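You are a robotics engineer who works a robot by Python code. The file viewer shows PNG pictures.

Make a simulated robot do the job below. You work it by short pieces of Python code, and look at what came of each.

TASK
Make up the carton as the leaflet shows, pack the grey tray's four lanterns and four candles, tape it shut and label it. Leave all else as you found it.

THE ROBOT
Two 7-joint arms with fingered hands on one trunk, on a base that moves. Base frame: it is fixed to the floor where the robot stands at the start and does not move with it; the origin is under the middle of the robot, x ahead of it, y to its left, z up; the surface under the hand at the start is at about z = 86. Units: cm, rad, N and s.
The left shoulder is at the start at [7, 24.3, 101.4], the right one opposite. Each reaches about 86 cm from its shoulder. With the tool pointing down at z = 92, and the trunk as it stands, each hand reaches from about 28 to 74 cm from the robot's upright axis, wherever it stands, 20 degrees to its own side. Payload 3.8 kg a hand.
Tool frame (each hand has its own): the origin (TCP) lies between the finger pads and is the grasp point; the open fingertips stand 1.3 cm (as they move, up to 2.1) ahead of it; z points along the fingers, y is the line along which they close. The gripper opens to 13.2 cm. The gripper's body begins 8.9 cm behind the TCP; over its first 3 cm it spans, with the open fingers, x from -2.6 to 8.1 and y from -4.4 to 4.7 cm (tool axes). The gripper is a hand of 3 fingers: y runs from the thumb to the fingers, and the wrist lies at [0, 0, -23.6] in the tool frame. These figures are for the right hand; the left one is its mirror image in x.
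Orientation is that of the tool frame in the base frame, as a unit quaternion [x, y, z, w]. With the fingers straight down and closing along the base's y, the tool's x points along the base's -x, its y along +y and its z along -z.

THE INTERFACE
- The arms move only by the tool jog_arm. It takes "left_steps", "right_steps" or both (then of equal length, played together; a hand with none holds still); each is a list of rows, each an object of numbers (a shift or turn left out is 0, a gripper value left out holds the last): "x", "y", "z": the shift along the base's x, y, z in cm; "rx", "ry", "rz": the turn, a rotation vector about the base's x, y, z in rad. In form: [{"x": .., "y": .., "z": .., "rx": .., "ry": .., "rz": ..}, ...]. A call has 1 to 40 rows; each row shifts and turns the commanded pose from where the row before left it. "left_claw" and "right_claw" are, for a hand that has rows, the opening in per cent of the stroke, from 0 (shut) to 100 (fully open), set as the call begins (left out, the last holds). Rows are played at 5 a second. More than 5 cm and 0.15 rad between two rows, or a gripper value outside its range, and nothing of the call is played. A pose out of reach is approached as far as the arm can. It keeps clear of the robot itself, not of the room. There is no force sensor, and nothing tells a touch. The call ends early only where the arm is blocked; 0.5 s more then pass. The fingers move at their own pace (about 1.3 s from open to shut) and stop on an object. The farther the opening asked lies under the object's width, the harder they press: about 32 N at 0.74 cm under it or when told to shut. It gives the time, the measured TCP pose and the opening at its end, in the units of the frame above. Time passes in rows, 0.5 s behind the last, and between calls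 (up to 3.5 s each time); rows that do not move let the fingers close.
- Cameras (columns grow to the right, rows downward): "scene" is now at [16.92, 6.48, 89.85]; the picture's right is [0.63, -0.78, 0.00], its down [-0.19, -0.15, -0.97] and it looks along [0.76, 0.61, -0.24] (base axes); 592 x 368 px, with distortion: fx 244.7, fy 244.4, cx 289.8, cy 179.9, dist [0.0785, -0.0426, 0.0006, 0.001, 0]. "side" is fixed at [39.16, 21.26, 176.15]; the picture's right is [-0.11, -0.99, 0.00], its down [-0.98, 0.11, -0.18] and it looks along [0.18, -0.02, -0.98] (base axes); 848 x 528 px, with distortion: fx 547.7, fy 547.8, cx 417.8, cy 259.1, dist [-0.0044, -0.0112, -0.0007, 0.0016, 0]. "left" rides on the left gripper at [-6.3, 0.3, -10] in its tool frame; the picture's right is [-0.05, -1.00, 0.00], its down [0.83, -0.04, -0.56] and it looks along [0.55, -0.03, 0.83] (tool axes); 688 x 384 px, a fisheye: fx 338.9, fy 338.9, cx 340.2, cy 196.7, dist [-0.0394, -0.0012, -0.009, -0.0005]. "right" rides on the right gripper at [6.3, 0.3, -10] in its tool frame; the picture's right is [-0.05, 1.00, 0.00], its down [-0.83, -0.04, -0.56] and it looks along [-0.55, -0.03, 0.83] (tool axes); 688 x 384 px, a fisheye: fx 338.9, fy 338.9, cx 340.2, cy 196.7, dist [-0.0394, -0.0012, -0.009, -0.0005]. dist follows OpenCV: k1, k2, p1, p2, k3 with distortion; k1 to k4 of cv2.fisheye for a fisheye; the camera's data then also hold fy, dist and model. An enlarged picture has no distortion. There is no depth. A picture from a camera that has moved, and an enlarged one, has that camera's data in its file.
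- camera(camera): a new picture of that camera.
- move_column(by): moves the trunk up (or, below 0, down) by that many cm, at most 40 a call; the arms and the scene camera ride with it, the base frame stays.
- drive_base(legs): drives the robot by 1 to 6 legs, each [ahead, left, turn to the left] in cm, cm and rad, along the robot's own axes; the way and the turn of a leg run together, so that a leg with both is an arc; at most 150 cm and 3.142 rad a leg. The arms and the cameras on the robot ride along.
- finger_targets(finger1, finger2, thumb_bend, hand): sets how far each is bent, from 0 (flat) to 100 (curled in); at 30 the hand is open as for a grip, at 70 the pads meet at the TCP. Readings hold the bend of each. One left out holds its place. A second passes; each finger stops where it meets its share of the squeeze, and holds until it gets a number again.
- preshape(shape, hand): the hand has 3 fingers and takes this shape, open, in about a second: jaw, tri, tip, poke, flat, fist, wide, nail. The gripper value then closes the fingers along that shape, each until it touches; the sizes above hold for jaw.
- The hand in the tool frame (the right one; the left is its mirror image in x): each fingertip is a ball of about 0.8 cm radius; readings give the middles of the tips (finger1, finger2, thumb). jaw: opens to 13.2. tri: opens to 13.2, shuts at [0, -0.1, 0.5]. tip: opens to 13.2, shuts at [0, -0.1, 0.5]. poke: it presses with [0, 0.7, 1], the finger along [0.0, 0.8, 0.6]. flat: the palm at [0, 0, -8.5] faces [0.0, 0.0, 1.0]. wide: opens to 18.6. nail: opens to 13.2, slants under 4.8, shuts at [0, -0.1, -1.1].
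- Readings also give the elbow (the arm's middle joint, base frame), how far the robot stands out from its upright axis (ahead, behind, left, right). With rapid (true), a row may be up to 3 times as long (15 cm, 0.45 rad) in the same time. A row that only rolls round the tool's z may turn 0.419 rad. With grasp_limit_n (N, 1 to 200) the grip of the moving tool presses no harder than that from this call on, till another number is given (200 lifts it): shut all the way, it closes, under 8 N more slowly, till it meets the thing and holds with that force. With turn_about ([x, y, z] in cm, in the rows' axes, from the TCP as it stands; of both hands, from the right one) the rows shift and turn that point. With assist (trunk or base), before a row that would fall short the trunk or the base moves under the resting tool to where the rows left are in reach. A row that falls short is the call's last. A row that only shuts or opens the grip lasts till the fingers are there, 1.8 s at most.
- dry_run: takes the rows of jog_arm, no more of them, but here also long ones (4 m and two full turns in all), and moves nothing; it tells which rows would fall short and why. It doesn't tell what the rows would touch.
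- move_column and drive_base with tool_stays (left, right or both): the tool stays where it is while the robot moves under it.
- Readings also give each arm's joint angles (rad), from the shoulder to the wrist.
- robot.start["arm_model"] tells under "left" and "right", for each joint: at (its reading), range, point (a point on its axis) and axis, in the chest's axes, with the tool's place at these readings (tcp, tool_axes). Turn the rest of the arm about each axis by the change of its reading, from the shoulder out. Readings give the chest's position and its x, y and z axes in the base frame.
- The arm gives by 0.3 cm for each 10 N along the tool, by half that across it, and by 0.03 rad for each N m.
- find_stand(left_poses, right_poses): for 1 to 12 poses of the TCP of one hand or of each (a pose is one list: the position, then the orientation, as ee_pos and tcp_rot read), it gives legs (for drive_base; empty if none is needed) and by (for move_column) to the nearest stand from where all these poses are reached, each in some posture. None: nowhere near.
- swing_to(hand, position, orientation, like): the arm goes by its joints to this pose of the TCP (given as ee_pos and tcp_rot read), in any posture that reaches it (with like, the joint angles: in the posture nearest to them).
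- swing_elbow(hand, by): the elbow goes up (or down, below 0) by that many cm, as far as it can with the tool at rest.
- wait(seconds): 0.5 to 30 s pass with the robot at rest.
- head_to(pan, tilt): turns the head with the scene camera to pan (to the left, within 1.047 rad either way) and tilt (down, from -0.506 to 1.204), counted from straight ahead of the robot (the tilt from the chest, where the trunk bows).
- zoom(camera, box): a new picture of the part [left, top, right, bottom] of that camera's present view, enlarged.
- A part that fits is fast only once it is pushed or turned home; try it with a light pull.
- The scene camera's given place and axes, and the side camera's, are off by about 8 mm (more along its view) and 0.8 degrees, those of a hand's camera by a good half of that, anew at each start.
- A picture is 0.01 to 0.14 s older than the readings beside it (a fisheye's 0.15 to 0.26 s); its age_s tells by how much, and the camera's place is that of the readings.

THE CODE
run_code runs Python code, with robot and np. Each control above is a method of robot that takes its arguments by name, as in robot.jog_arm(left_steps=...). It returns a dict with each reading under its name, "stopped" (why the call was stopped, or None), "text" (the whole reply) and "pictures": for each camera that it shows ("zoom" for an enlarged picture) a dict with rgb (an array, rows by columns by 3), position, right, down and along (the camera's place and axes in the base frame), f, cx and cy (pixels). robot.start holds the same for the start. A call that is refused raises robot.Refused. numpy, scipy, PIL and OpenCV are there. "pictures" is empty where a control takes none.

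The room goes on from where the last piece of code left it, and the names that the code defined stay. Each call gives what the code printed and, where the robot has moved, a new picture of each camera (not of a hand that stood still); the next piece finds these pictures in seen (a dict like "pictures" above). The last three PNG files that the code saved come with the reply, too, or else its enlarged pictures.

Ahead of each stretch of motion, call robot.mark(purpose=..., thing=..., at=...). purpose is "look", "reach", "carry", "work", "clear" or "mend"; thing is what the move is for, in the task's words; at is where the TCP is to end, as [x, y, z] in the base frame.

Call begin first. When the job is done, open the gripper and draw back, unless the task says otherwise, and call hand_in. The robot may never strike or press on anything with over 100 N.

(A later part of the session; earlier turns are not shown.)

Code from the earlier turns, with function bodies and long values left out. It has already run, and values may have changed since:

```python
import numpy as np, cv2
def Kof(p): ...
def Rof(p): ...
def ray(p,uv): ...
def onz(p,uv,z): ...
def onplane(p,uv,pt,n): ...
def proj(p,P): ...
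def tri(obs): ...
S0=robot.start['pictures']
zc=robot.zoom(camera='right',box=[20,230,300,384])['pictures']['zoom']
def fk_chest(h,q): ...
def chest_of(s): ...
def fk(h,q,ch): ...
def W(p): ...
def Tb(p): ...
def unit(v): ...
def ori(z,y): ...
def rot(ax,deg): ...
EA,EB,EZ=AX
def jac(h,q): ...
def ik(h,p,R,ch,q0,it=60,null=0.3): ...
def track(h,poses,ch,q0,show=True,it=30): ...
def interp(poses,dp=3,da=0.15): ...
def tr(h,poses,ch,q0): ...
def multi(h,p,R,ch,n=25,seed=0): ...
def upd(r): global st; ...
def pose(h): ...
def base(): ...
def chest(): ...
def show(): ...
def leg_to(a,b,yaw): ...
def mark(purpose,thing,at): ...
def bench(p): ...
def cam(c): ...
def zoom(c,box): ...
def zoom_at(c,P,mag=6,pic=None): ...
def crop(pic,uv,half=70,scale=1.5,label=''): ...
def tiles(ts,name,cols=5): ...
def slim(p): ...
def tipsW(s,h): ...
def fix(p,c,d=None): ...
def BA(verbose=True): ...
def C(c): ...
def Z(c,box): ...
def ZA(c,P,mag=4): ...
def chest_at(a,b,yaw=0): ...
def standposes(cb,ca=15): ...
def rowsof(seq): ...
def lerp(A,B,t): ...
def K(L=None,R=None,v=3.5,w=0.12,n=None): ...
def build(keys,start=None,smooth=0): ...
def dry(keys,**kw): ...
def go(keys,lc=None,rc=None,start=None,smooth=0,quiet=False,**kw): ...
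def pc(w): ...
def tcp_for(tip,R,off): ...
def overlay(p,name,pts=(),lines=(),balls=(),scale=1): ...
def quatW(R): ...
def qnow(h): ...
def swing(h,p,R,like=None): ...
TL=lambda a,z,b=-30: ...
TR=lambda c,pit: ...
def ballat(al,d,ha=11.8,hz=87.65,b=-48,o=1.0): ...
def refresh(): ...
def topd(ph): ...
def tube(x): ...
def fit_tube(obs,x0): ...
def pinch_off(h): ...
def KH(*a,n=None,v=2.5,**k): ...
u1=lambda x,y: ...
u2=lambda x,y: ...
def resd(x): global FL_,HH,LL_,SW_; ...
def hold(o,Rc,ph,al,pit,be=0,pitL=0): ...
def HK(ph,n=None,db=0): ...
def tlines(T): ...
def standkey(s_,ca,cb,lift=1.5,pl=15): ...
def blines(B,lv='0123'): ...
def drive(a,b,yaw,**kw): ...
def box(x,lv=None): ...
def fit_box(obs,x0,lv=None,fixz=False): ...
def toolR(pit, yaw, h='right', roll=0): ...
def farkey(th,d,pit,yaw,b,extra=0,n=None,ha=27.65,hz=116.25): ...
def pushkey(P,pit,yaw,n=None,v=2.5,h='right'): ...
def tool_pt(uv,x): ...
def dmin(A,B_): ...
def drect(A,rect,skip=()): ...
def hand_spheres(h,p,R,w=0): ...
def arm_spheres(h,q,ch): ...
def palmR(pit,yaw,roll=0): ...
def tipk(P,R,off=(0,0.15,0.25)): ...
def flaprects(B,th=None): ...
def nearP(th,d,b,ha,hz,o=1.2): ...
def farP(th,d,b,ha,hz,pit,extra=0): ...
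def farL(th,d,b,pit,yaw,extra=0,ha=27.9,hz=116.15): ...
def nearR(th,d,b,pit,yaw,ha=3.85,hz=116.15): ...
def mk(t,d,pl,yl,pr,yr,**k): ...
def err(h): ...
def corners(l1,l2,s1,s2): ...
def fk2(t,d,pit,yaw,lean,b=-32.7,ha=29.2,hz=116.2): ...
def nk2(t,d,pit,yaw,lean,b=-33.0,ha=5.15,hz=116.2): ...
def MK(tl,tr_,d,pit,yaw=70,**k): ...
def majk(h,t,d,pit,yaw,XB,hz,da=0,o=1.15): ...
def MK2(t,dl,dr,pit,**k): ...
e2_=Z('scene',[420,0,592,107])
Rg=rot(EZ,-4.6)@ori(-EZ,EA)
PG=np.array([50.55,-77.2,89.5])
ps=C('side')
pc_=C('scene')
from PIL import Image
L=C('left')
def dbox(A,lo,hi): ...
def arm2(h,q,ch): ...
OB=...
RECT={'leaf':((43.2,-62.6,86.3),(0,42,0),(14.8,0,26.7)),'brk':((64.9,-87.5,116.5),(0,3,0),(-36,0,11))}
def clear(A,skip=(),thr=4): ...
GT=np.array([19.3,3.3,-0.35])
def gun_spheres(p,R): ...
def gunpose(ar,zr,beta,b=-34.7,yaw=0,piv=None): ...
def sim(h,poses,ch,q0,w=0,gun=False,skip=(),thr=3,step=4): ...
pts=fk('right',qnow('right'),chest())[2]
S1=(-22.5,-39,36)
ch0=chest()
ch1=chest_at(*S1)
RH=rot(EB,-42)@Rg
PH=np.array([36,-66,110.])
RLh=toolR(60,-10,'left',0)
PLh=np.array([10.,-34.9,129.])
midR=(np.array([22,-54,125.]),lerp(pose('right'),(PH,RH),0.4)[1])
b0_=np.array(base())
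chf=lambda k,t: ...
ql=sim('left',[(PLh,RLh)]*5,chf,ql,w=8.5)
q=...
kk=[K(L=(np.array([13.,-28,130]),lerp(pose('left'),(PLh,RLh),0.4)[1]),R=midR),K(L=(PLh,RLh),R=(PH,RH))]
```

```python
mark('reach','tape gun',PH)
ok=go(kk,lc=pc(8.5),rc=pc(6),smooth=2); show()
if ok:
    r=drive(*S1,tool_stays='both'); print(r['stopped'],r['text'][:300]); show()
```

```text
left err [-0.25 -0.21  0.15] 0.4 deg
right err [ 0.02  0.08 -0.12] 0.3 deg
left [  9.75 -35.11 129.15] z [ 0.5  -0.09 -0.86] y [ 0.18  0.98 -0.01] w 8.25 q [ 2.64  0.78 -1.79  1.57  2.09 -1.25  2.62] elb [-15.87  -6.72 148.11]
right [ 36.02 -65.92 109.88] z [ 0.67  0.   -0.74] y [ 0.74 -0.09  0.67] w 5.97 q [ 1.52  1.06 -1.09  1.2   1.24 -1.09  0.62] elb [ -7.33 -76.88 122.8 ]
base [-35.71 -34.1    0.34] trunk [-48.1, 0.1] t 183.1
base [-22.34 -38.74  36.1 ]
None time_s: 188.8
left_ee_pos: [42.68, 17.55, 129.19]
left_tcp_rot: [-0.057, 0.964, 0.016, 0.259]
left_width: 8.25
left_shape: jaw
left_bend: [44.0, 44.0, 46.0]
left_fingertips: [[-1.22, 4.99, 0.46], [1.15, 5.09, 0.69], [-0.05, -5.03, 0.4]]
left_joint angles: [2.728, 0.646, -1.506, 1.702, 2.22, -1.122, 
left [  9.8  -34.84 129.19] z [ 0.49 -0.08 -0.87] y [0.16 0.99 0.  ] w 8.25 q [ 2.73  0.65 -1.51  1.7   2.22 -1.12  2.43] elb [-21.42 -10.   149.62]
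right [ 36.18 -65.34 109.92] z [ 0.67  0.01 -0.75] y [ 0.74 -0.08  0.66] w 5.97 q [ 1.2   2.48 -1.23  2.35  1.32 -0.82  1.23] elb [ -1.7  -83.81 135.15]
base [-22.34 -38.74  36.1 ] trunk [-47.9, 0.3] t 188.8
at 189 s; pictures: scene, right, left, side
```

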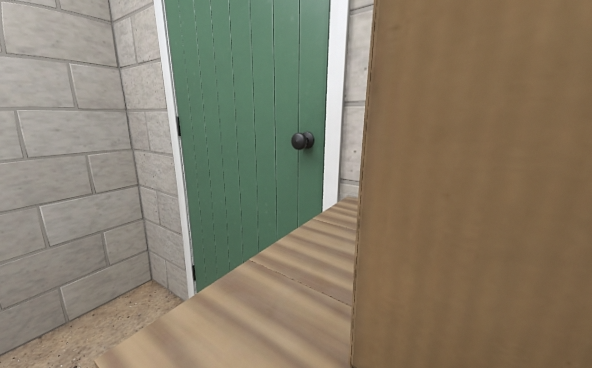

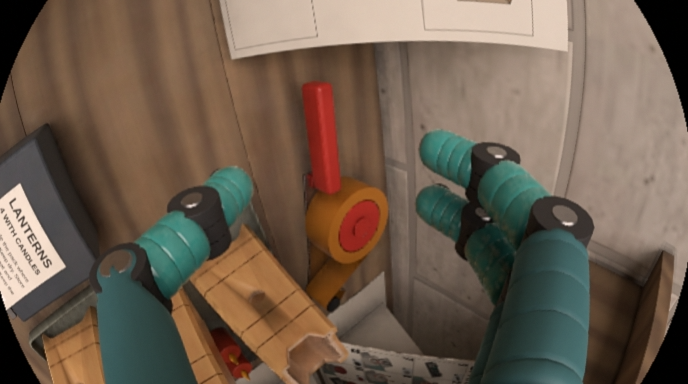

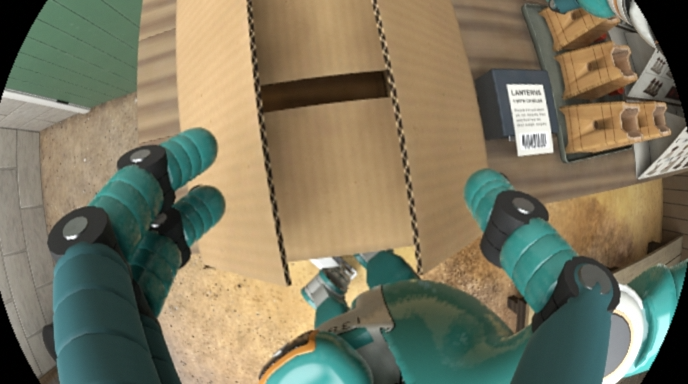

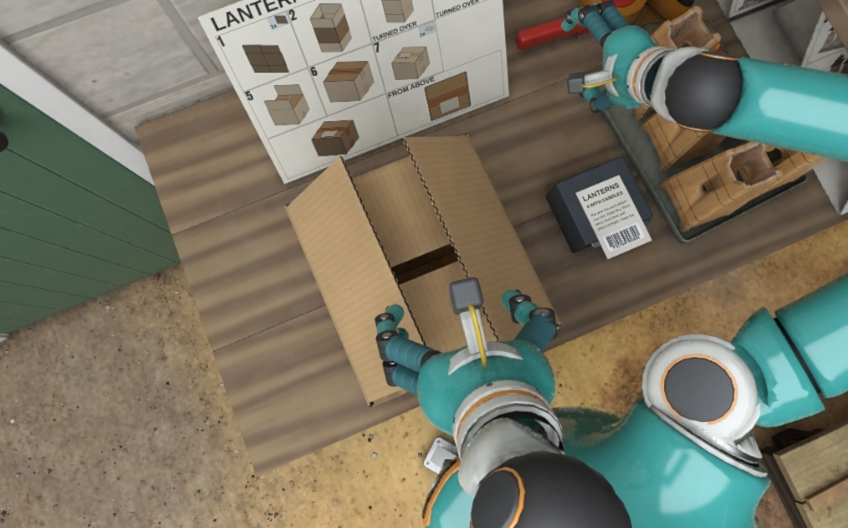

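```python
R1=ZA('right',np.array([50.5,-82,89.]),2.2); R2=ZA('right',np.array([50.5,-77,89.]),4)
def gunlines(p,R):
    G=lambda c: np.array(p)+R@(np.array(c,float)-GT); L=[]
    for z in(-1.65,1.65):
        c=[G((x,y,z)) for x,y in((16.5,2),(29,2),(29,4.6),(16.5,4.6))]; L+=list(zip(c,c[1:]+c[:1]))
    for z in (-2.65,2.55):
        c=[G((10.4+5.3*np.cos(t),5.9+5.3*np.sin(t),z)) for t in np.linspace(0,2*np.pi,25)]; L+=list(zip(c[:-1],c[1:]))
        c=[G((1.25*np.cos(t),1.25*np.sin(t),z)) for t in np.linspace(0,2*np.pi,13)]; L+=list(zip(c[:-1],c[1:]))
    L.append((G((0.86,2.59,-2.6)),G((0.86,2.59,2.5))))
    return L
P_G0=np.array([45.7,-96.5,89.15])+Rg@GT; print(P_G0,Rg)
overlay(R1,'a.png',lines=gunlines(P_G0,Rg)); overlay(R2,'b.png',lines=gunlines(P_G0,Rg)); Image.fromarray(R2['rgb']).save('c.png')
```

```text
[ 50.54 -77.53  89.5 ] [[ 0.08  1.    0.  ]
 [ 1.   -0.08  0.  ]
 [ 0.    0.   -1.  ]]
at 189 s; pictures: a.png, b.png, c.png
```

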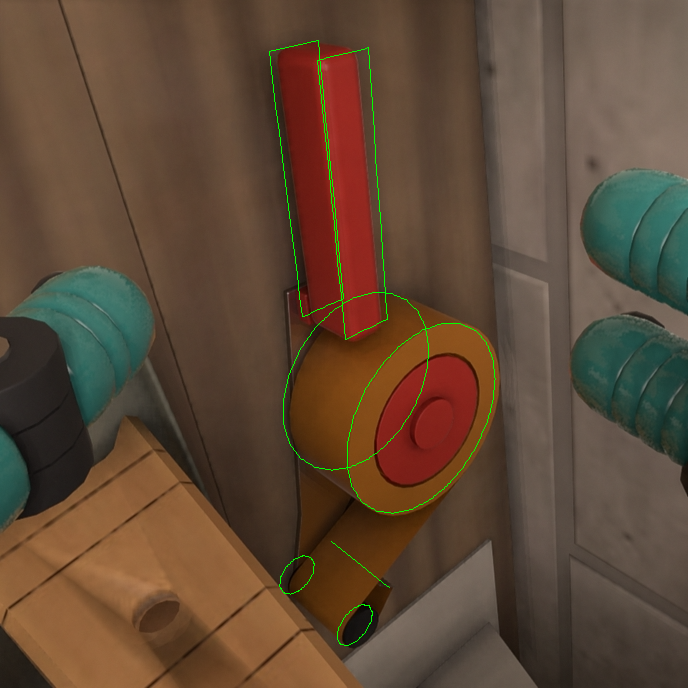

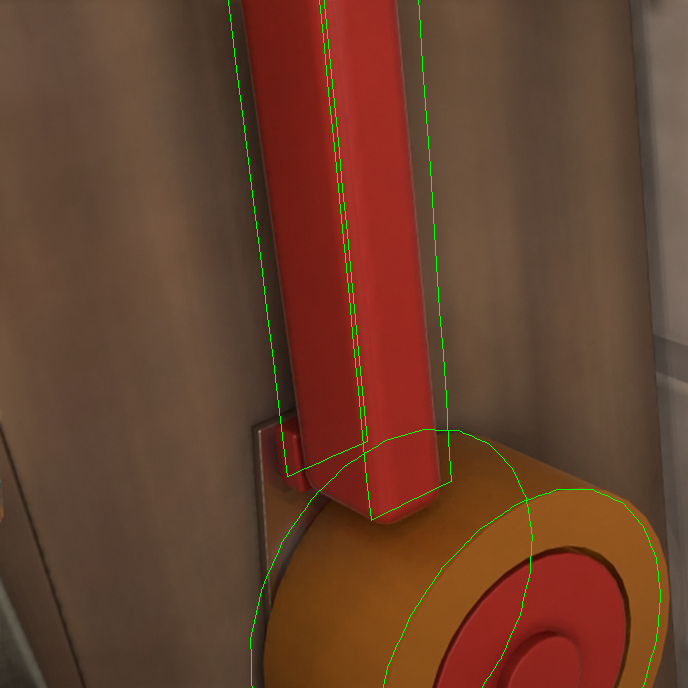

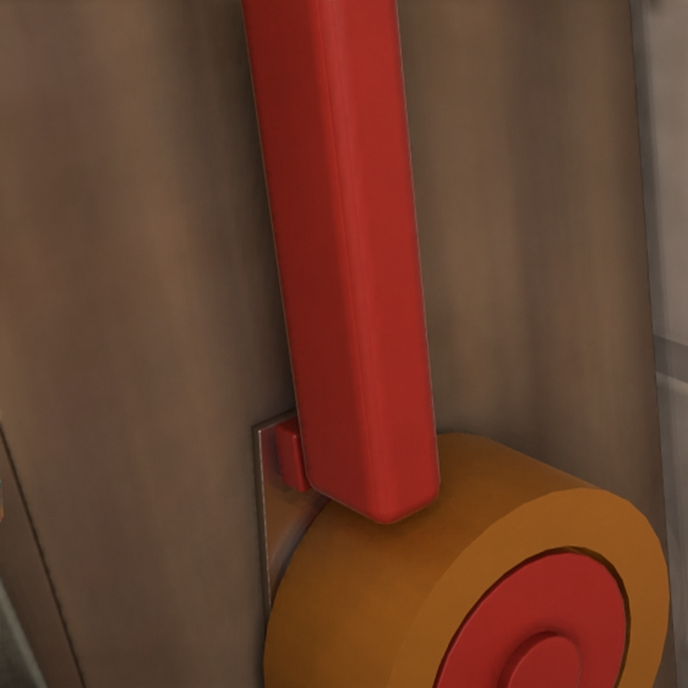

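```python
refresh(); ch1=chest()
def elbow_to(h,q,ch,z):
    q=np.array(q,float); p,R,_=fk(h,q,ch)
    for _ in range(300):
        ez=fk(h,q,ch)[2][3][2]
        if abs(ez-z)<0.3: break
        J=jac(h,q)[2]; nvec=np.linalg.svd(J)[2][-1]
        s_=np.sign((fk(h,q+0.01*nvec,ch)[2][3][2]-ez)*(z-ez)); q=ik(h,p,R,ch,q+0.02*s_*nvec,it=3,null=0)[0]
    return q
PG=P_G0.copy()
inpath=[pose('right'),(np.array([46,-73,101.]),rot(EB,-18)@Rg),(PG+[0,0.3,5],Rg),(PG,Rg)]
pT,RT0=gunpose(33.5,112,90)
outp=[(PG,Rg),(PG+[0,0.5,5],Rg),(np.array([49.5,-73.5,102.]),rot(EA,-10)@Rg),(np.array([46,-68,110.]),rot(EA,-8)@Rg),(np.array([42,-55,120.]),rot(EA,15)@Rg),(np.array([39,-42,128.]),rot(EA,55)@Rg),(pT,RT0)]
for z in (118,112,106):
    q=elbow_to('right',qnow('right'),ch1,z); print('---',z,q,fk('right',q,ch1)[2][3])
    q=sim('right',inpath,ch1,q,w=6); q=sim('right',outp,ch1,q,w=2.4,gun=True)
```

```text
settled left [-0.1  -0.21  0.03]
settled right [ 0.05 -0.14  0.09]
--- 118 [ 2.38  2.5  -1.97  2.34  1.13 -1.42  0.99] [  1.94 -87.18 118.27]
r [ 46. -73. 101.] q [ 1.51  2.05 -1.66  1.56  1.77 -1.06  0.54] err 0.0 marg 0.19 elb [ 11. -82. 129.] {'shelf': (-4.2, 'fore')}
r [ 50.5 -77.2  94.5] q [ 1.17  1.56 -1.41  0.66  2.01 -1.41  0.04] err 0.0 marg 0.60 elb [ 21. -73. 122.] {'shelf': (-3.9, 'fore')}
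r [ 50.5 -77.5  89.5] q [ 0.97  1.48 -1.19  0.6   1.93 -1.36  0.03] err 0.0 marg 0.57 elb [ 21. -73. 118.] {}
r [ 50.5 -77.   94.5] q [ 1.01  1.54 -1.08  0.66  1.83 -1.47  0.07] err 0.0 marg 0.54 elb [ 21. -74. 120.] {}
r [ 49.5 -73.5 102. ] q [ 1.23  1.64 -1.16  0.96  1.62 -1.62  0.34] err 0.0 marg 0.39 elb [ 20. -74. 124.] {'shelf': (0.6, 'elbow'), 'leaf': (1.3, 'handle'), 'lanF': (2.7, 'roller')}
r [ 46. -68. 110.] q [ 1.51  1.72 -1.26  1.18  1.66 -1.79  0.52] err 0.0 marg 0.22 elb [ 19. -75. 128.] {'shelf': (-1.0, 'elbow'), 'leaf': (1.5, 'handle'), 'lanF': (1.8, 'roller')}
r [ 42. -55. 120.] q [ 1.84  1.72 -1.33  1.25  2.01 -1.8   0.76] err 0.0 marg 0.19 elb [ 18. -74. 131.] {'shelf': (-0.9, 'elbow')}
r [ 39. -42. 128.] q [ 1.55  1.8  -1.02  1.43  2.53 -1.29  0.83] err 0.0 marg 0.27 elb [ 16. -77. 130.] {'shelf': (-2.6, 'elbow')}
r [ 36.8 -35.1 131.3] q [ 0.63  1.2   0.31  1.69  2.16 -1.02  0.99] err 0.0 marg 0.06 elb [ 20. -73. 111.] {'shelf': (-3.0, 'elbow'), 'carton': (2.9, 'roller')}
--- 112 [ 2.61  2.57 -2.09  2.34  1.07 -1.56  0.92] [  3.22 -86.09 114.2 ]
r [ 46. -73. 101.] q [ 1.53  2.05 -1.68  1.56  1.77 -1.06  0.54] err 0.0 marg 0.18 elb [ 11. -82. 129.] {'shelf': (-4.2, 'fore')}
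r [ 50.5 -77.2  94.5] q [ 1.17  1.56 -1.42  0.66  2.01 -1.41  0.04] err 0.0 marg 0.60 elb [ 21. -73. 122.] {'shelf': (-3.9, 'fore')}
r [ 50.5 -77.5  89.5] q [ 0.97  1.48 -1.2   0.6   1.93 -1.36  0.03] err 0.0 marg 0.57 elb [ 21. -73. 118.] {}
r [ 50.5 -77.   94.5] q [ 1.01  1.54 -1.09  0.66  1.83 -1.47  0.07] err 0.0 marg 0.54 elb [ 21. -74. 120.] {}
r [ 49.5 -73.5 102. ] q [ 1.23  1.64 -1.16  0.96  1.62 -1.62  0.34] err 0.0 marg 0.39 elb [ 20. -74. 124.] {'shelf': (0.6, 'elbow'), 'leaf': (1.3, 'handle'), 'lanF': (2.7, 'roller')}
r [ 46. -68. 110.] q [ 1.51  1.72 -1.26  1.18  1.66 -1.79  0.52] err 0.0 marg 0.22 elb [ 19. -75. 128.] {'shelf': (-1.0, 'elbow'), 'leaf': (1.5, 'handle'), 'lanF': (1.8, 'roller')}
r [ 42. -55. 120.] q [ 1.84  1.72 -1.33  1.25  2.01 -1.8   0.76] err 0.0 marg 0.19 elb [ 18. -74. 131.] {'shelf': (-0.9, 'elbow')}
r [ 39. -42. 128.] q [ 1.55  1.8  -1.02  1.43  2.53 -1.29  0.83] err 0.0 marg 0.27 elb [ 16. -77. 130.] {'shelf': (-2.6, 'elbow')}
r [ 36.8 -35.1 131.3] q [ 0.63  1.2   0.31  1.69  2.16 -1.02  0.99] err 0.0 marg 0.06 elb [ 20. -73. 111.] {'shelf': (-3.0, 'elbow'), 'carton': (2.9, 'roller')}
--- 106 [ 2.61  2.57 -2.09  2.34  1.07 -1.56  0.92] [  3.22 -86.09 114.2 ]
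r [ 46. -73. 101.] q [ 1.53  2.05 -1.68  1.56  1.77 -1.06  0.54] err 0.0 marg 0.18 elb [ 11. -82. 129.] {'shelf': (-4.2, 'fore')}
r [ 50.5 -77.2  94.5] q [ 1.17  1.56 -1.42  0.66  2.01 -1.41  0.04] err 0.0 marg 0.60 elb [ 21. -73. 122.] {'shelf': (-3.9, 'fore')}
r [ 50.5 -77.5  89.5] q [ 0.97  1.48 -1.2   0.6   1.93 -1.36  0.03] err 0.0 marg 0.57 elb [ 21. -73. 118.] {}
r [ 50.5 -77.   94.5] q [ 1.01  1.54 -1.09  0.66  1.83 -1.47  0.07] err 0.0 marg 0.54 elb [ 21. -74. 120.] {}
r [ 49.5 -73.5 102. ] q [ 1.23  1.64 -1.16  0.96  1.62 -1.62  0.34] err 0.0 marg 0.39 elb [ 20. -74. 124.] {'shelf': (0.6, 'elbow'), 'leaf': (1.3, 'handle'), 'lanF': (2.7, 'roller')}
r [ 46. -68. 110.] q [ 1.51  1.72 -1.26  1.18  1.66 -1.79  0.52] err 0.0 marg 0.22 elb [ 19. -75. 128.] {'shelf': (-1.0, 'elbow'), 'leaf': (1.5, 'handle'), 'lanF': (1.8, 'roller')}
r [ 42. -55. 120.] q [ 1.84  1.72 -1.33  1.25  2.01 -1.8   0.76] err 0.0 marg 0.19 elb [ 18. -74. 131.] {'shelf': (-0.9, 'elbow')}
r [ 39. -42. 128.] q [ 1.55  1.8  -1.02  1.43  2.53 -1.29  0.83] err 0.0 marg 0.27 elb [ 16. -77. 130.] {'shelf': (-2.6, 'elbow')}
r [ 36.8 -35.1 131.3] q [ 0.63  1.2   0.31  1.69  2.16 -1.02  0.99] err 0.0 marg 0.06 elb [ 20. -73. 111.] {'shelf': (-3.0, 'elbow'), 'carton': (2.9, 'roller')}
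at 189 s; pictures: none, as the robot has not moved
```

```python
def sim(h,poses,ch,q0,w=0,gun=False,skip=(),thr=3,step=2.5,null=0.0,quiet=False):
    q=np.array(q0)
    for k,(A,B_) in enumerate(zip(poses[:-1],poses[1:])):
        P=interp([A,B_],dp=step)[1:]; worst={}; me=0; mm=9
        if callable(ch) and len(P)<4: P=[lerp(A,B_,(i+1)/4) for i in range(4)]
        for i,(p,R) in enumerate(P):
            c=ch if not callable(ch) else ch(k,(i+1)/len(P))
            q,e,m=ik(h,p,R,c,q,it=10,null=null); me=max(me,e); mm=min(mm,m)
            S=hand_spheres(h,p,R,w)+arm2(h,q,c)+(gun_spheres(p,R) if gun else [])
            for n,d,part in clear(S,skip,thr):
                if n not in worst or d<worst[n][0]: worst[n]=(d,part)
        if not quiet or k==len(poses)-2: print(h[0],np.round(B_[0],1),'q',np.round(q,2),'err %.1f marg %.2f'%(me,mm),'elb',np.round(fk(h,q,c)[2][3]),worst)
    return q
for nl_ in (0,0.1):
    sim('right',[(PH,RH)]*5,chf,[1.52,1.06,-1.09,1.2,1.24,-1.09,0.62],null=nl_,quiet=True)
    sim('left',[(PLh,RLh)]*5,chf,[2.64,0.78,-1.79,1.57,2.09,-1.25,2.62],null=nl_,quiet=True)
print(qnow('right'),qnow('left'))
sh=[((17.3,-79.4,127.5),(63,-79.4,127.5)),((17.3,-79.4,127.5),(17.3,-140,127.5)),((17.3,-79.4,130.5),(63,-79.4,130.5)),((64.9,-86,116.5),(28.9,-86,127.5))]
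overlay(C('right'),'a.png',lines=sh,scale=1.5); overlay(e2_,'b.png',lines=sh); overlay(pc_,'c.png',lines=sh,scale=2)
```

```text
r [ 36. -66. 110.] q [ 1.19  2.48 -1.24  2.34  1.32 -0.81  1.23] err 0.0 marg 0.09 elb [ -2. -84. 136.] {}
l [ 10.  -34.9 129. ] q [ 2.7   0.64 -1.49  1.69  2.2  -1.13  2.43] err 0.0 marg 0.27 elb [-21. -10. 149.] {'tent': (2.8, 'tip')}
r [ 36. -66. 110.] q [ 1.2   2.47 -1.25  2.34  1.32 -0.82  1.22] err 0.0 marg 0.09 elb [ -2. -84. 135.] {}
l [ 10.  -34.9 129. ] q [ 2.52  0.6  -1.26  1.69  2.02 -1.3   2.54] err 0.0 marg 0.43 elb [-17.  -7. 146.] {'tent': (2.8, 'tip')}
[ 1.2   2.48 -1.23  2.35  1.32 -0.82  1.23] [ 2.73  0.65 -1.51  1.7   2.22 -1.12  2.43]
at 189 s; pictures: a.png, b.png, c.png
```

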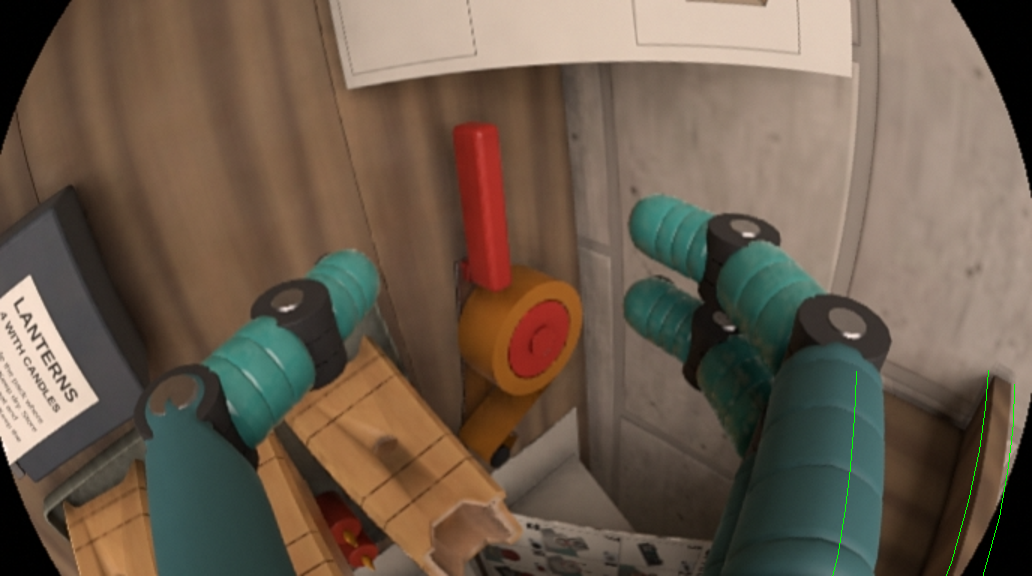

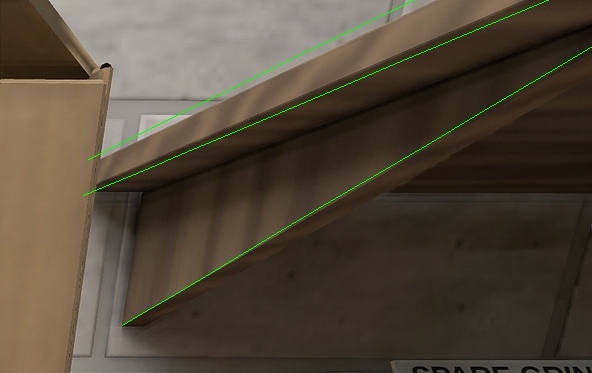

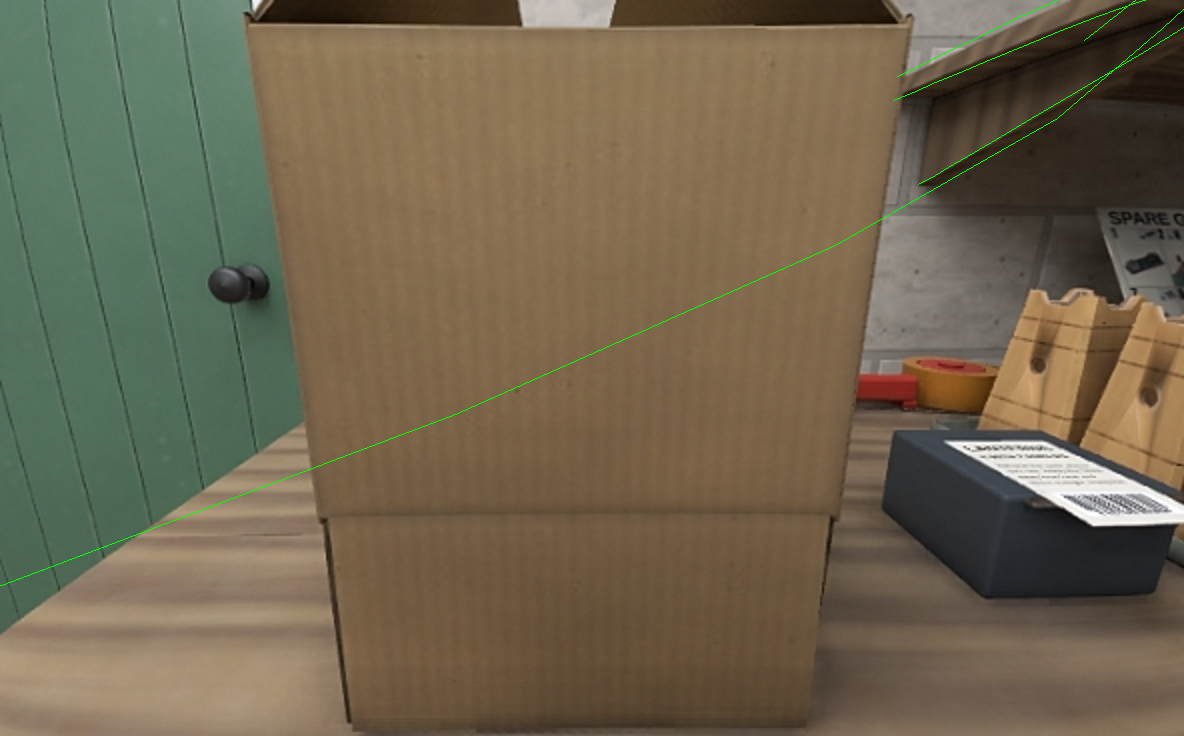

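```python
inpath=[pose('right'),(np.array([46,-71,100.]),rot(EB,-20)@Rg),(PG+[0,1,5],Rg),(PG,Rg)]
outp=[(PG,Rg),(PG+[0,0.3,5],Rg),(np.array([49.8,-74.5,103.]),rot(EA,-10)@Rg),(np.array([47,-71,111.]),rot(EA,-10)@Rg),(np.array([44,-58,119.]),rot(EA,8)@Rg),(np.array([40,-42,128.]),rot(EA,50)@Rg),gunpose(33.5,112,90)]
for z in (122,117,114):
    q=elbow_to('right',qnow('right'),ch1,z); print('---',z,q,fk('right',q,ch1)[2][3])
    q=sim('right',inpath,ch1,q,w=6); q=sim('right',outp,ch1,q,w=2.4,gun=True)
```

```text
--- 122 [ 2.14  2.46 -1.83  2.35  1.18 -1.3   1.05] [  0.88 -87.55 122.12]
r [ 46. -71. 100.] q [ 2.09  2.07 -2.18  1.62  1.6  -1.08  0.65] err 0.0 marg 0.14 elb [ 11. -83. 127.] {'shelf': (-2.4, 'fore')}
r [ 50.5 -76.5  94.5] q [ 1.62  1.51 -2.33  0.68  2.51 -1.25 -0.06] err 0.0 marg 0.20 elb [ 22. -71. 125.] {'shelf': (-3.8, 'fore')}
r [ 50.5 -77.5  89.5] q [ 1.42  1.45 -2.28  0.6   2.64 -1.19 -0.13] err 0.0 marg 0.23 elb [ 23. -70. 122.] {}
r [ 50.5 -77.2  94.5] q [ 1.59  1.51 -2.33  0.65  2.53 -1.27 -0.08] err 0.0 marg 0.24 elb [ 22. -71. 125.] {}
r [ 49.8 -74.5 103. ] q [ 2.05  1.56 -2.49  0.89  2.14 -1.37  0.21] err 0.0 marg 0.08 elb [ 20. -71. 131.] {'leaf': (2.3, 'handle')}
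r [ 47. -71. 111.] q [ 2.4   1.62 -2.52  1.05  1.96 -1.57  0.36] err 0.0 marg 0.05 elb [ 18. -73. 134.] {'leaf': (2.2, 'handle'), 'shelf': (2.2, 'elbow')}
r [ 44. -58. 119.] q [ 2.55  1.59 -2.39  1.13  2.17 -1.66  0.56] err 0.0 marg 0.06 elb [ 17. -72. 136.] {'shelf': (2.4, 'elbow')}
r [ 40. -42. 128.] q [ 2.57  1.72 -2.21  1.35  2.64 -1.28  0.71] err 0.0 marg 0.20 elb [ 16. -75. 135.] {'shelf': (0.8, 'elbow')}
r [ 36.8 -35.1 131.3] q [ 0.5   1.63 -0.    1.68  2.86 -0.74  0.51] err 0.7 marg 0.00 elb [ 17. -79. 121.] {'shelf': (-2.7, 'elbow'), 'carton': (2.9, 'roller')}
--- 117 [ 2.44  2.52 -2.01  2.34  1.11 -1.46  0.98] [  2.24 -86.98 117.27]
r [ 46. -71. 100.] q [ 2.48  2.12 -2.47  1.6   1.5  -1.17  0.64] err 0.0 marg 0.08 elb [ 11. -83. 125.] {'shelf': (-0.7, 'fore')}
r [ 50.5 -76.5  94.5] q [ 1.67  1.49 -2.49  0.68  2.62 -1.23 -0.09] err 0.0 marg 0.00 elb [ 22. -70. 126.] {'shelf': (-3.4, 'fore')}
r [ 50.5 -77.5  89.5] q [ 1.46  1.43 -2.42  0.6   2.74 -1.18 -0.16] err 0.0 marg 0.10 elb [ 23. -70. 122.] {}
r [ 50.5 -77.2  94.5] q [ 1.65  1.48 -2.48  0.65  2.64 -1.25 -0.11] err 0.0 marg 0.09 elb [ 22. -70. 125.] {}
r [ 49.8 -74.5 103. ] q [ 2.09  1.54 -2.57  0.89  2.18 -1.35  0.19] err 0.0 marg 0.00 elb [ 20. -70. 131.] {'leaf': (2.3, 'handle')}
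r [ 47. -71. 111.] q [ 2.42  1.61 -2.57  1.05  1.98 -1.56  0.36] err 0.0 marg 0.00 elb [ 18. -72. 134.] {'leaf': (2.2, 'handle'), 'shelf': (2.5, 'elbow')}
r [ 44. -58. 119.] q [ 2.58  1.58 -2.44  1.12  2.19 -1.65  0.55] err 0.0 marg 0.02 elb [ 17. -72. 137.] {'shelf': (2.7, 'elbow')}
r [ 40. -42. 128.] q [ 2.61  1.71 -2.26  1.34  2.65 -1.28  0.7 ] err 0.0 marg 0.16 elb [ 15. -75. 135.] {'shelf': (1.0, 'elbow')}
r [ 36.8 -35.1 131.3] q [ 0.5   1.63 -0.    1.68  2.86 -0.74  0.51] err 0.7 marg 0.00 elb [ 17. -79. 121.] {'shelf': (-2.6, 'elbow'), 'carton': (2.9, 'roller')}
--- 114 [ 2.61  2.57 -2.09  2.34  1.07 -1.56  0.92] [  3.22 -86.09 114.2 ]
r [ 46. -71. 100.] q [ 2.65  2.17 -2.57  1.59  1.44 -1.24  0.63] err 0.0 marg 0.00 elb [ 11. -83. 123.] {'shelf': (0.6, 'fore')}
r [ 50.5 -76.5  94.5] q [ 1.67  1.49 -2.49  0.68  2.62 -1.23 -0.09] err 0.0 marg 0.00 elb [ 22. -70. 126.] {'shelf': (-3.4, 'fore')}
r [ 50.5 -77.5  89.5] q [ 1.46  1.43 -2.42  0.6   2.74 -1.18 -0.16] err 0.0 marg 0.10 elb [ 23. -70. 122.] {}
r [ 50.5 -77.2  94.5] q [ 1.65  1.48 -2.48  0.65  2.64 -1.25 -0.11] err 0.0 marg 0.09 elb [ 22. -70. 125.] {}
r [ 49.8 -74.5 103. ] q [ 2.09  1.54 -2.57  0.89  2.18 -1.35  0.19] err 0.0 marg 0.00 elb [ 20. -70. 131.] {'leaf': (2.3, 'handle')}
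r [ 47. -71. 111.] q [ 2.42  1.61 -2.57  1.05  1.98 -1.56  0.36] err 0.0 marg 0.00 elb [ 18. -72. 134.] {'leaf': (2.2, 'handle'), 'shelf': (2.5, 'elbow')}
r [ 44. -58. 119.] q [ 2.58  1.58 -2.44  1.12  2.19 -1.65  0.55] err 0.0 marg 0.02 elb [ 17. -72. 137.] {'shelf': (2.7, 'elbow')}
r [ 40. -42. 128.] q [ 2.61  1.71 -2.26  1.34  2.65 -1.28  0.7 ] err 0.0 marg 0.16 elb [ 15. -75. 135.] {'shelf': (1.0, 'elbow')}
r [ 36.8 -35.1 131.3] q [ 0.5   1.63 -0.    1.68  2.86 -0.74  0.51] err 0.7 marg 0.00 elb [ 17. -79. 121.] {'shelf': (-2.6, 'elbow'), 'carton': (2.9, 'roller')}
at 189 s; pictures: none, as the robot has not moved
```

```python
RE=rot(EA,-12)@rot(EB,-8)@Rg
inpath=[pose('right'),(np.array([45,-66,106.]),rot(EA,-8)@rot(EB,-22)@Rg),(np.array([50,-73,98.5]),rot(EA,-13)@rot(EB,-3)@Rg),(PG+[0,0.3,3.5],rot(EA,-3)@Rg),(PG,Rg)]
qG=sim('right',inpath,ch1,qnow('right'),w=6)
for z in (113,110,108):
    q=elbow_to('right',qG,ch1,z); print('---',z,q,fk('right',q,ch1)[2][3])
    q=sim('right',outp+[gunpose(30.2,112,90),gunpose(30.2,116.5,90),gunpose(29,118.2,90),gunpose(16,118.2,90)],ch1,q,w=2.4,gun=True,skip=('carton','tent'))
```

```text
r [ 45. -66. 106.] q [ 1.11  2.   -1.05  1.77  1.55 -1.27  0.86] err 0.0 marg 0.20 elb [ 12. -81. 130.] {'shelf': (-2.1, 'fore')}
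r [ 50.  -73.   98.5] q [ 1.11  1.64 -1.11  1.07  1.57 -1.52  0.44] err 0.0 marg 0.49 elb [ 20. -75. 123.] {'shelf': (-3.4, 'elbow'), 'leaf': (2.3, 'cam')}
r [ 50.5 -77.2  93. ] q [ 0.99  1.54 -1.1   0.7   1.79 -1.43  0.12] err 0.0 marg 0.54 elb [ 21. -74. 120.] {'shelf': (1.4, 'elbow'), 'leaf': (2.7, 'cam')}
r [ 50.5 -77.5  89.5] q [ 0.93  1.47 -1.08  0.6   1.86 -1.39  0.03] err 0.0 marg 0.57 elb [ 21. -73. 118.] {}
--- 113 [ 0.7   1.31 -0.19  0.59  1.18 -1.6   0.02] [ 20.96 -73.08 113.27]
r [ 50.5 -77.2  94.5] q [ 0.74  1.37 -0.19  0.64  1.19 -1.7   0.05] err 0.0 marg 0.31 elb [ 21. -74. 115.] {}
r [ 49.8 -74.5 103. ] q [ 0.85  1.45 -0.26  0.89  1.1  -1.89  0.24] err 0.0 marg 0.11 elb [ 21. -74. 119.] {'leaf': (2.3, 'handle')}
r [ 47. -71. 111.] q [ 1.05  1.59 -0.5   1.05  1.31 -2.01  0.39] err 0.0 marg 0.00 elb [ 20. -74. 124.] {'leaf': (2.2, 'handle'), 'shelf': (1.1, 'elbow')}
r [ 44. -58. 119.] q [ 1.47  1.6  -0.79  1.13  1.71 -2.01  0.7 ] err 0.0 marg 0.00 elb [ 20. -72. 128.] {'shelf': (0.5, 'elbow')}
r [ 40. -42. 128.] q [ 1.28  1.65 -0.54  1.33  2.27 -1.49  0.97] err 0.0 marg 0.03 elb [ 19. -74. 127.] {'shelf': (-0.2, 'elbow')}
r [ 36.8 -35.1 131.3] q [ 0.5   1.63 -0.    1.68  2.86 -0.74  0.51] err 0.0 marg 0.00 elb [ 17. -79. 121.] {'shelf': (-3.5, 'elbow')}
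r [ 33.5 -35.1 131.3] q [ 0.27  1.65  0.23  1.81  2.86 -0.66  0.54] err 0.0 marg 0.00 elb [ 15. -80. 121.] {'shelf': (1.0, 'fore')}
r [ 33.5 -35.1 135.8] q [ 0.43  1.71  0.15  1.75  2.86 -0.7   0.63] err 0.0 marg 0.00 elb [ 16. -80. 124.] {'shelf': (-1.2, 'elbow')}
r [ 32.3 -35.1 137.5] q [ 0.41  1.74  0.21  1.76  2.86 -0.69  0.68] err 0.0 marg 0.00 elb [ 15. -80. 125.] {'shelf': (-1.9, 'elbow')}
r [ 19.3 -35.1 137.5] q [-0.12  1.63  0.95  2.19  2.43 -0.53  1.26] err 0.0 marg 0.05 elb [ 12. -83. 122.] {'shelf': (-1.8, 'fore')}
--- 110 [ 0.73  1.13  0.41  0.59  0.55 -1.75 -0.1 ] [ 21.58 -70.59 110.28]
r [ 50.5 -77.2  94.5] q [ 0.77  1.18  0.4   0.64  0.55 -1.86 -0.09] err 0.0 marg 0.15 elb [ 22. -71. 112.] {}
r [ 49.8 -74.5 103. ] q [ 0.82  1.32  0.03  0.88  0.8  -2.    0.15] err 0.0 marg 0.00 elb [ 22. -72. 116.] {'leaf': (2.3, 'handle')}
r [ 47. -71. 111.] q [ 1.05  1.59 -0.5   1.05  1.31 -2.01  0.39] err 0.0 marg 0.00 elb [ 20. -74. 124.] {'leaf': (2.2, 'handle'), 'shelf': (1.1, 'elbow')}
r [ 44. -58. 119.] q [ 1.47  1.6  -0.79  1.13  1.71 -2.01  0.7 ] err 0.0 marg 0.00 elb [ 20. -72. 128.] {'shelf': (0.5, 'elbow')}
r [ 40. -42. 128.] q [ 1.28  1.65 -0.54  1.33  2.27 -1.49  0.97] err 0.0 marg 0.03 elb [ 19. -74. 127.] {'shelf': (-0.2, 'elbow')}
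r [ 36.8 -35.1 131.3] q [ 0.5   1.63 -0.    1.68  2.86 -0.74  0.51] err 0.0 marg 0.00 elb [ 17. -79. 121.] {'shelf': (-3.5, 'elbow')}
r [ 33.5 -35.1 131.3] q [ 0.27  1.65  0.23  1.81  2.86 -0.66  0.54] err 0.0 marg 0.00 elb [ 15. -80. 121.] {'shelf': (1.0, 'fore')}
r [ 33.5 -35.1 135.8] q [ 0.43  1.71  0.15  1.75  2.86 -0.7   0.63] err 0.0 marg 0.00 elb [ 16. -80. 124.] {'shelf': (-1.2, 'elbow')}
r [ 32.3 -35.1 137.5] q [ 0.41  1.74  0.21  1.76  2.86 -0.69  0.68] err 0.0 marg 0.00 elb [ 15. -80. 125.] {'shelf': (-1.9, 'elbow')}
r [ 19.3 -35.1 137.5] q [-0.12  1.63  0.95  2.19  2.43 -0.53  1.26] err 0.0 marg 0.05 elb [ 12. -83. 122.] {'shelf': (-1.8, 'fore')}
--- 108 [ 0.84  1.01  0.85  0.6   0.   -1.8  -0.26] [ 22.61 -67.5  109.34]
r [ 50.5 -77.2  94.5] q [ 0.9   1.05  0.82  0.65 -0.01 -1.9  -0.26] err 0.0 marg 0.10 elb [ 23. -67. 111.] {}
r [ 49.8 -74.5 103. ] q [ 1.2   0.85  1.07  0.91 -0.78 -2.01 -0.51] err 0.0 marg 0.00 elb [ 25. -59. 113.] {'leaf': (2.3, 'handle')}
r [ 47. -71. 111.] q [ 1.51  0.73  1.24  1.07 -1.29 -2.01 -0.71] err 0.0 marg 0.00 elb [ 26. -52. 120.] {'leaf': (2.2, 'handle')}
r [ 44. -58. 119.] q [ 1.99  0.57  1.56  1.14 -1.68 -2.01 -0.62] err 0.0 marg 0.00 elb [ 22. -45. 132.] {}
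r [ 40. -42. 128.] q [ 2.42  0.54  2.01  1.35 -1.59 -2.01 -0.38] err 0.0 marg 0.00 elb [ 15. -44. 142.] {}
r [ 36.8 -35.1 131.3] q [ 2.56  0.61  2.39  1.71 -1.27 -2.01 -0.62] err 0.0 marg 0.00 elb [ 13. -47. 145.] {}
r [ 33.5 -35.1 131.3] q [ 2.63  0.58  2.38  1.85 -1.32 -2.01 -0.69] err 0.0 marg 0.00 elb [ 11. -47. 147.] {}
r [ 33.5 -35.1 135.8] q [ 2.71  0.57  2.34  1.79 -1.32 -1.98 -0.56] err 0.0 marg 0.01 elb [  9. -47. 148.] {}
r [ 32.3 -35.1 137.5] q [ 2.76  0.55  2.31  1.81 -1.33 -1.98 -0.53] err 0.0 marg 0.02 elb [  7. -47. 149.] {}
r [ 19.3 -35.1 137.5] q [ 2.97  0.34  2.25  2.24 -1.43 -2.01 -0.68] err 2.3 marg 0.00 elb [ -2. -45. 151.] {}
at 189 s; pictures: none, as the robot has not moved
```

```python
def nullsweep(h,q,ch,steps):
    q=np.array(q,float); p,R,_=fk(h,q,ch); prev=None; out=[]
    for i in range(abs(steps)):
        nvec=np.linalg.svd(jac(h,q)[2])[2][-1]
        if prev is None: nvec=nvec*np.sign((fk(h,q+0.01*nvec,ch)[2][3][2]-fk(h,q,ch)[2][3][2])*steps)
        elif nvec@prev<0: nvec=-nvec
        prev=nvec; q=ik(h,p,R,ch,q+0.1*nvec,it=4,null=0)[0]; out.append(q)
    return out
ups=nullsweep('right',qnow('right'),ch1,16)
for q in ups[1::2]: print(np.round(q,2),fk('right',q,ch1)[2][3])
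inpath=[pose('right'),(np.array([46,-69,103.]),rot(EA,-6)@rot(EB,-20)@Rg),(np.array([50,-75,96.5]),rot(EA,-9)@rot(EB,-3)@Rg),(PG+[0,0.2,3],rot(EA,-2)@Rg),(PG,Rg)]
for i in (3,7,11):
    print('---',i); q=sim('right',inpath,ch1,ups[i],w=6); q=sim('right',outp[:4],ch1,q,w=2.4,gun=True)
```

```text
[ 1.05  2.51 -1.15  2.34  1.34 -0.73  1.26] [ -2.02 -82.58 137.61]
[ 0.9   2.55 -1.07  2.34  1.36 -0.64  1.3 ] [ -2.2  -80.84 139.78]
[ 0.85  2.57 -1.05  2.34  1.37 -0.6   1.31] [ -2.24 -80.12 140.55]
[ 0.85  2.57 -1.05  2.34  1.37 -0.6   1.31] [ -2.24 -80.12 140.55]
[ 0.85  2.57 -1.05  2.34  1.37 -0.6   1.31] [ -2.24 -80.12 140.55]
[ 0.85  2.57 -1.05  2.34  1.37 -0.6   1.31] [ -2.24 -80.12 140.55]
[ 0.85  2.57 -1.05  2.34  1.37 -0.6   1.31] [ -2.24 -80.12 140.55]
[ 0.85  2.57 -1.05  2.34  1.37 -0.6   1.31] [ -2.24 -80.12 140.55]
--- 3
r [ 46. -69. 103.] q [ 0.76  2.02 -0.86  1.66  1.68 -1.11  0.74] err 0.0 marg 0.09 elb [ 12. -80. 131.] {'shelf': (-2.4, 'fore')}
r [ 50.  -75.   96.5] q [ 0.88  1.62 -0.86  1.    1.58 -1.49  0.35] err 0.0 marg 0.52 elb [ 19. -76. 121.] {'shelf': (-3.0, 'elbow')}
r [ 50.5 -77.3  92.5] q [ 0.87  1.5  -0.85  0.68  1.67 -1.48  0.1 ] err 0.0 marg 0.52 elb [ 21. -74. 118.] {}
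r [ 50.5 -77.5  89.5] q [ 0.84  1.45 -0.84  0.6   1.7  -1.44  0.05] err 0.0 marg 0.55 elb [ 21. -74. 117.] {}
r [ 50.5 -77.2  94.5] q [ 0.9   1.51 -0.84  0.65  1.68 -1.53  0.08] err 0.0 marg 0.48 elb [ 21. -74. 119.] {}
r [ 49.8 -74.5 103. ] q [ 1.09  1.6  -0.88  0.9   1.49 -1.71  0.29] err 0.0 marg 0.30 elb [ 20. -74. 123.] {'shelf': (1.5, 'elbow'), 'leaf': (2.3, 'handle')}
r [ 47. -71. 111.] q [ 1.24  1.66 -0.84  1.06  1.47 -1.91  0.41] err 0.0 marg 0.10 elb [ 19. -75. 126.] {'shelf': (-0.3, 'elbow'), 'leaf': (2.2, 'handle')}
--- 7
r [ 46. -69. 103.] q [ 0.69  2.03 -0.8   1.66  1.69 -1.1   0.74] err 0.0 marg 0.07 elb [ 12. -80. 131.] {'shelf': (-2.3, 'fore')}
r [ 50.  -75.   96.5] q [ 0.84  1.61 -0.79  1.    1.55 -1.51  0.35] err 0.0 marg 0.50 elb [ 19. -76. 121.] {'shelf': (-2.9, 'fore')}
r [ 50.5 -77.3  92.5] q [ 0.85  1.49 -0.78  0.67  1.62 -1.5   0.1 ] err 0.0 marg 0.51 elb [ 21. -74. 118.] {}
r [ 50.5 -77.5  89.5] q [ 0.82  1.44 -0.77  0.6   1.65 -1.46  0.05] err 0.0 marg 0.53 elb [ 21. -74. 116.] {}
r [ 50.5 -77.2  94.5] q [ 0.88  1.5  -0.77  0.65  1.64 -1.54  0.08] err 0.0 marg 0.46 elb [ 21. -74. 119.] {}
r [ 49.8 -74.5 103. ] q [ 1.06  1.59 -0.82  0.9   1.46 -1.72  0.29] err 0.0 marg 0.28 elb [ 20. -74. 123.] {'shelf': (1.8, 'elbow'), 'leaf': (2.3, 'handle')}
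r [ 47. -71. 111.] q [ 1.2   1.65 -0.77  1.06  1.45 -1.93  0.41] err 0.0 marg 0.08 elb [ 20. -75. 125.] {'shelf': (-0.2, 'elbow'), 'leaf': (2.2, 'handle')}
--- 11
r [ 46. -69. 103.] q [ 0.69  2.03 -0.8   1.66  1.69 -1.1   0.74] err 0.0 marg 0.07 elb [ 12. -80. 131.] {'shelf': (-2.3, 'fore')}
r [ 50.  -75.   96.5] q [ 0.84  1.61 -0.79  1.    1.55 -1.51  0.35] err 0.0 marg 0.50 elb [ 19. -76. 121.] {'shelf': (-2.9, 'fore')}
r [ 50.5 -77.3  92.5] q [ 0.85  1.49 -0.78  0.67  1.62 -1.5   0.1 ] err 0.0 marg 0.51 elb [ 21. -74. 118.] {}
r [ 50.5 -77.5  89.5] q [ 0.82  1.44 -0.77  0.6   1.65 -1.46  0.05] err 0.0 marg 0.53 elb [ 21. -74. 116.] {}
r [ 50.5 -77.2  94.5] q [ 0.88  1.5  -0.77  0.65  1.64 -1.54  0.08] err 0.0 marg 0.46 elb [ 21. -74. 119.] {}
r [ 49.8 -74.5 103. ] q [ 1.06  1.59 -0.82  0.9   1.46 -1.72  0.29] err 0.0 marg 0.28 elb [ 20. -74. 123.] {'shelf': (1.8, 'elbow'), 'leaf': (2.3, 'handle')}
r [ 47. -71. 111.] q [ 1.2   1.65 -0.77  1.06  1.45 -1.93  0.41] err 0.0 marg 0.08 elb [ 20. -75. 125.] {'shelf': (-0.2, 'elbow'), 'leaf': (2.2, 'handle')}
at 189 s; pictures: none, as the robot has not moved
```

```python
sh=[((17.3,-79.4,127.5),(63,-79.4,127.5)),((17.3,-79.4,127.5),(17.3,-140,127.5)),((17.3,-79.4,130),(63,-79.4,130)),((17.3,-79.4,127.5),(17.3,-79.4,130))]
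overlay(L,'a.png',lines=sh,scale=2); overlay(ps,'b.png',lines=sh)
sd0=fix(S0['side'],'side') if False else None
```

```text
at 189 s; pictures: a.png, b.png
```

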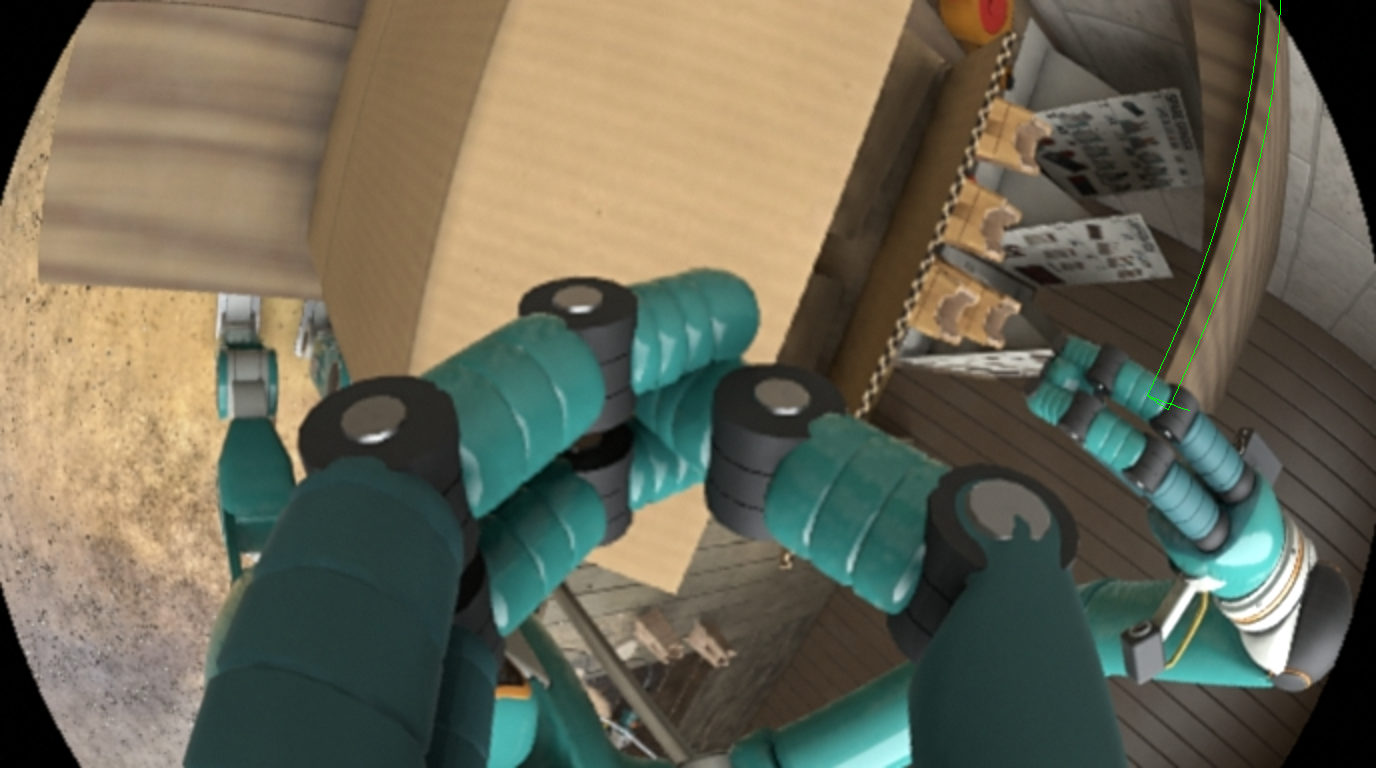

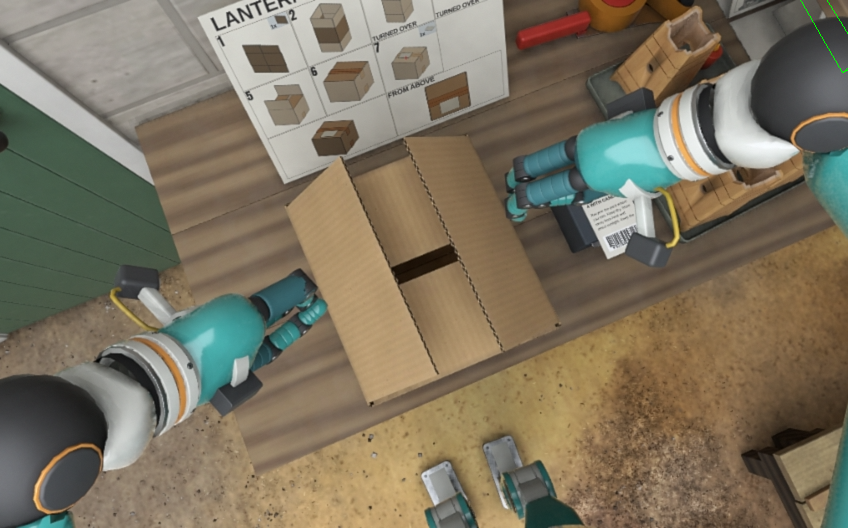

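```python
z1=Z('side',[720,0,848,110]); overlay(z1,'a.png',lines=sh)
R3=Z('right',[560,180,688,384]); overlay(R3,'b.png',lines=sh)
L3=Z('left',[500,0,688,200]); overlay(L3,'c.png',lines=sh)
```

```text
at 189 s; pictures: a.png, b.png, c.png
```

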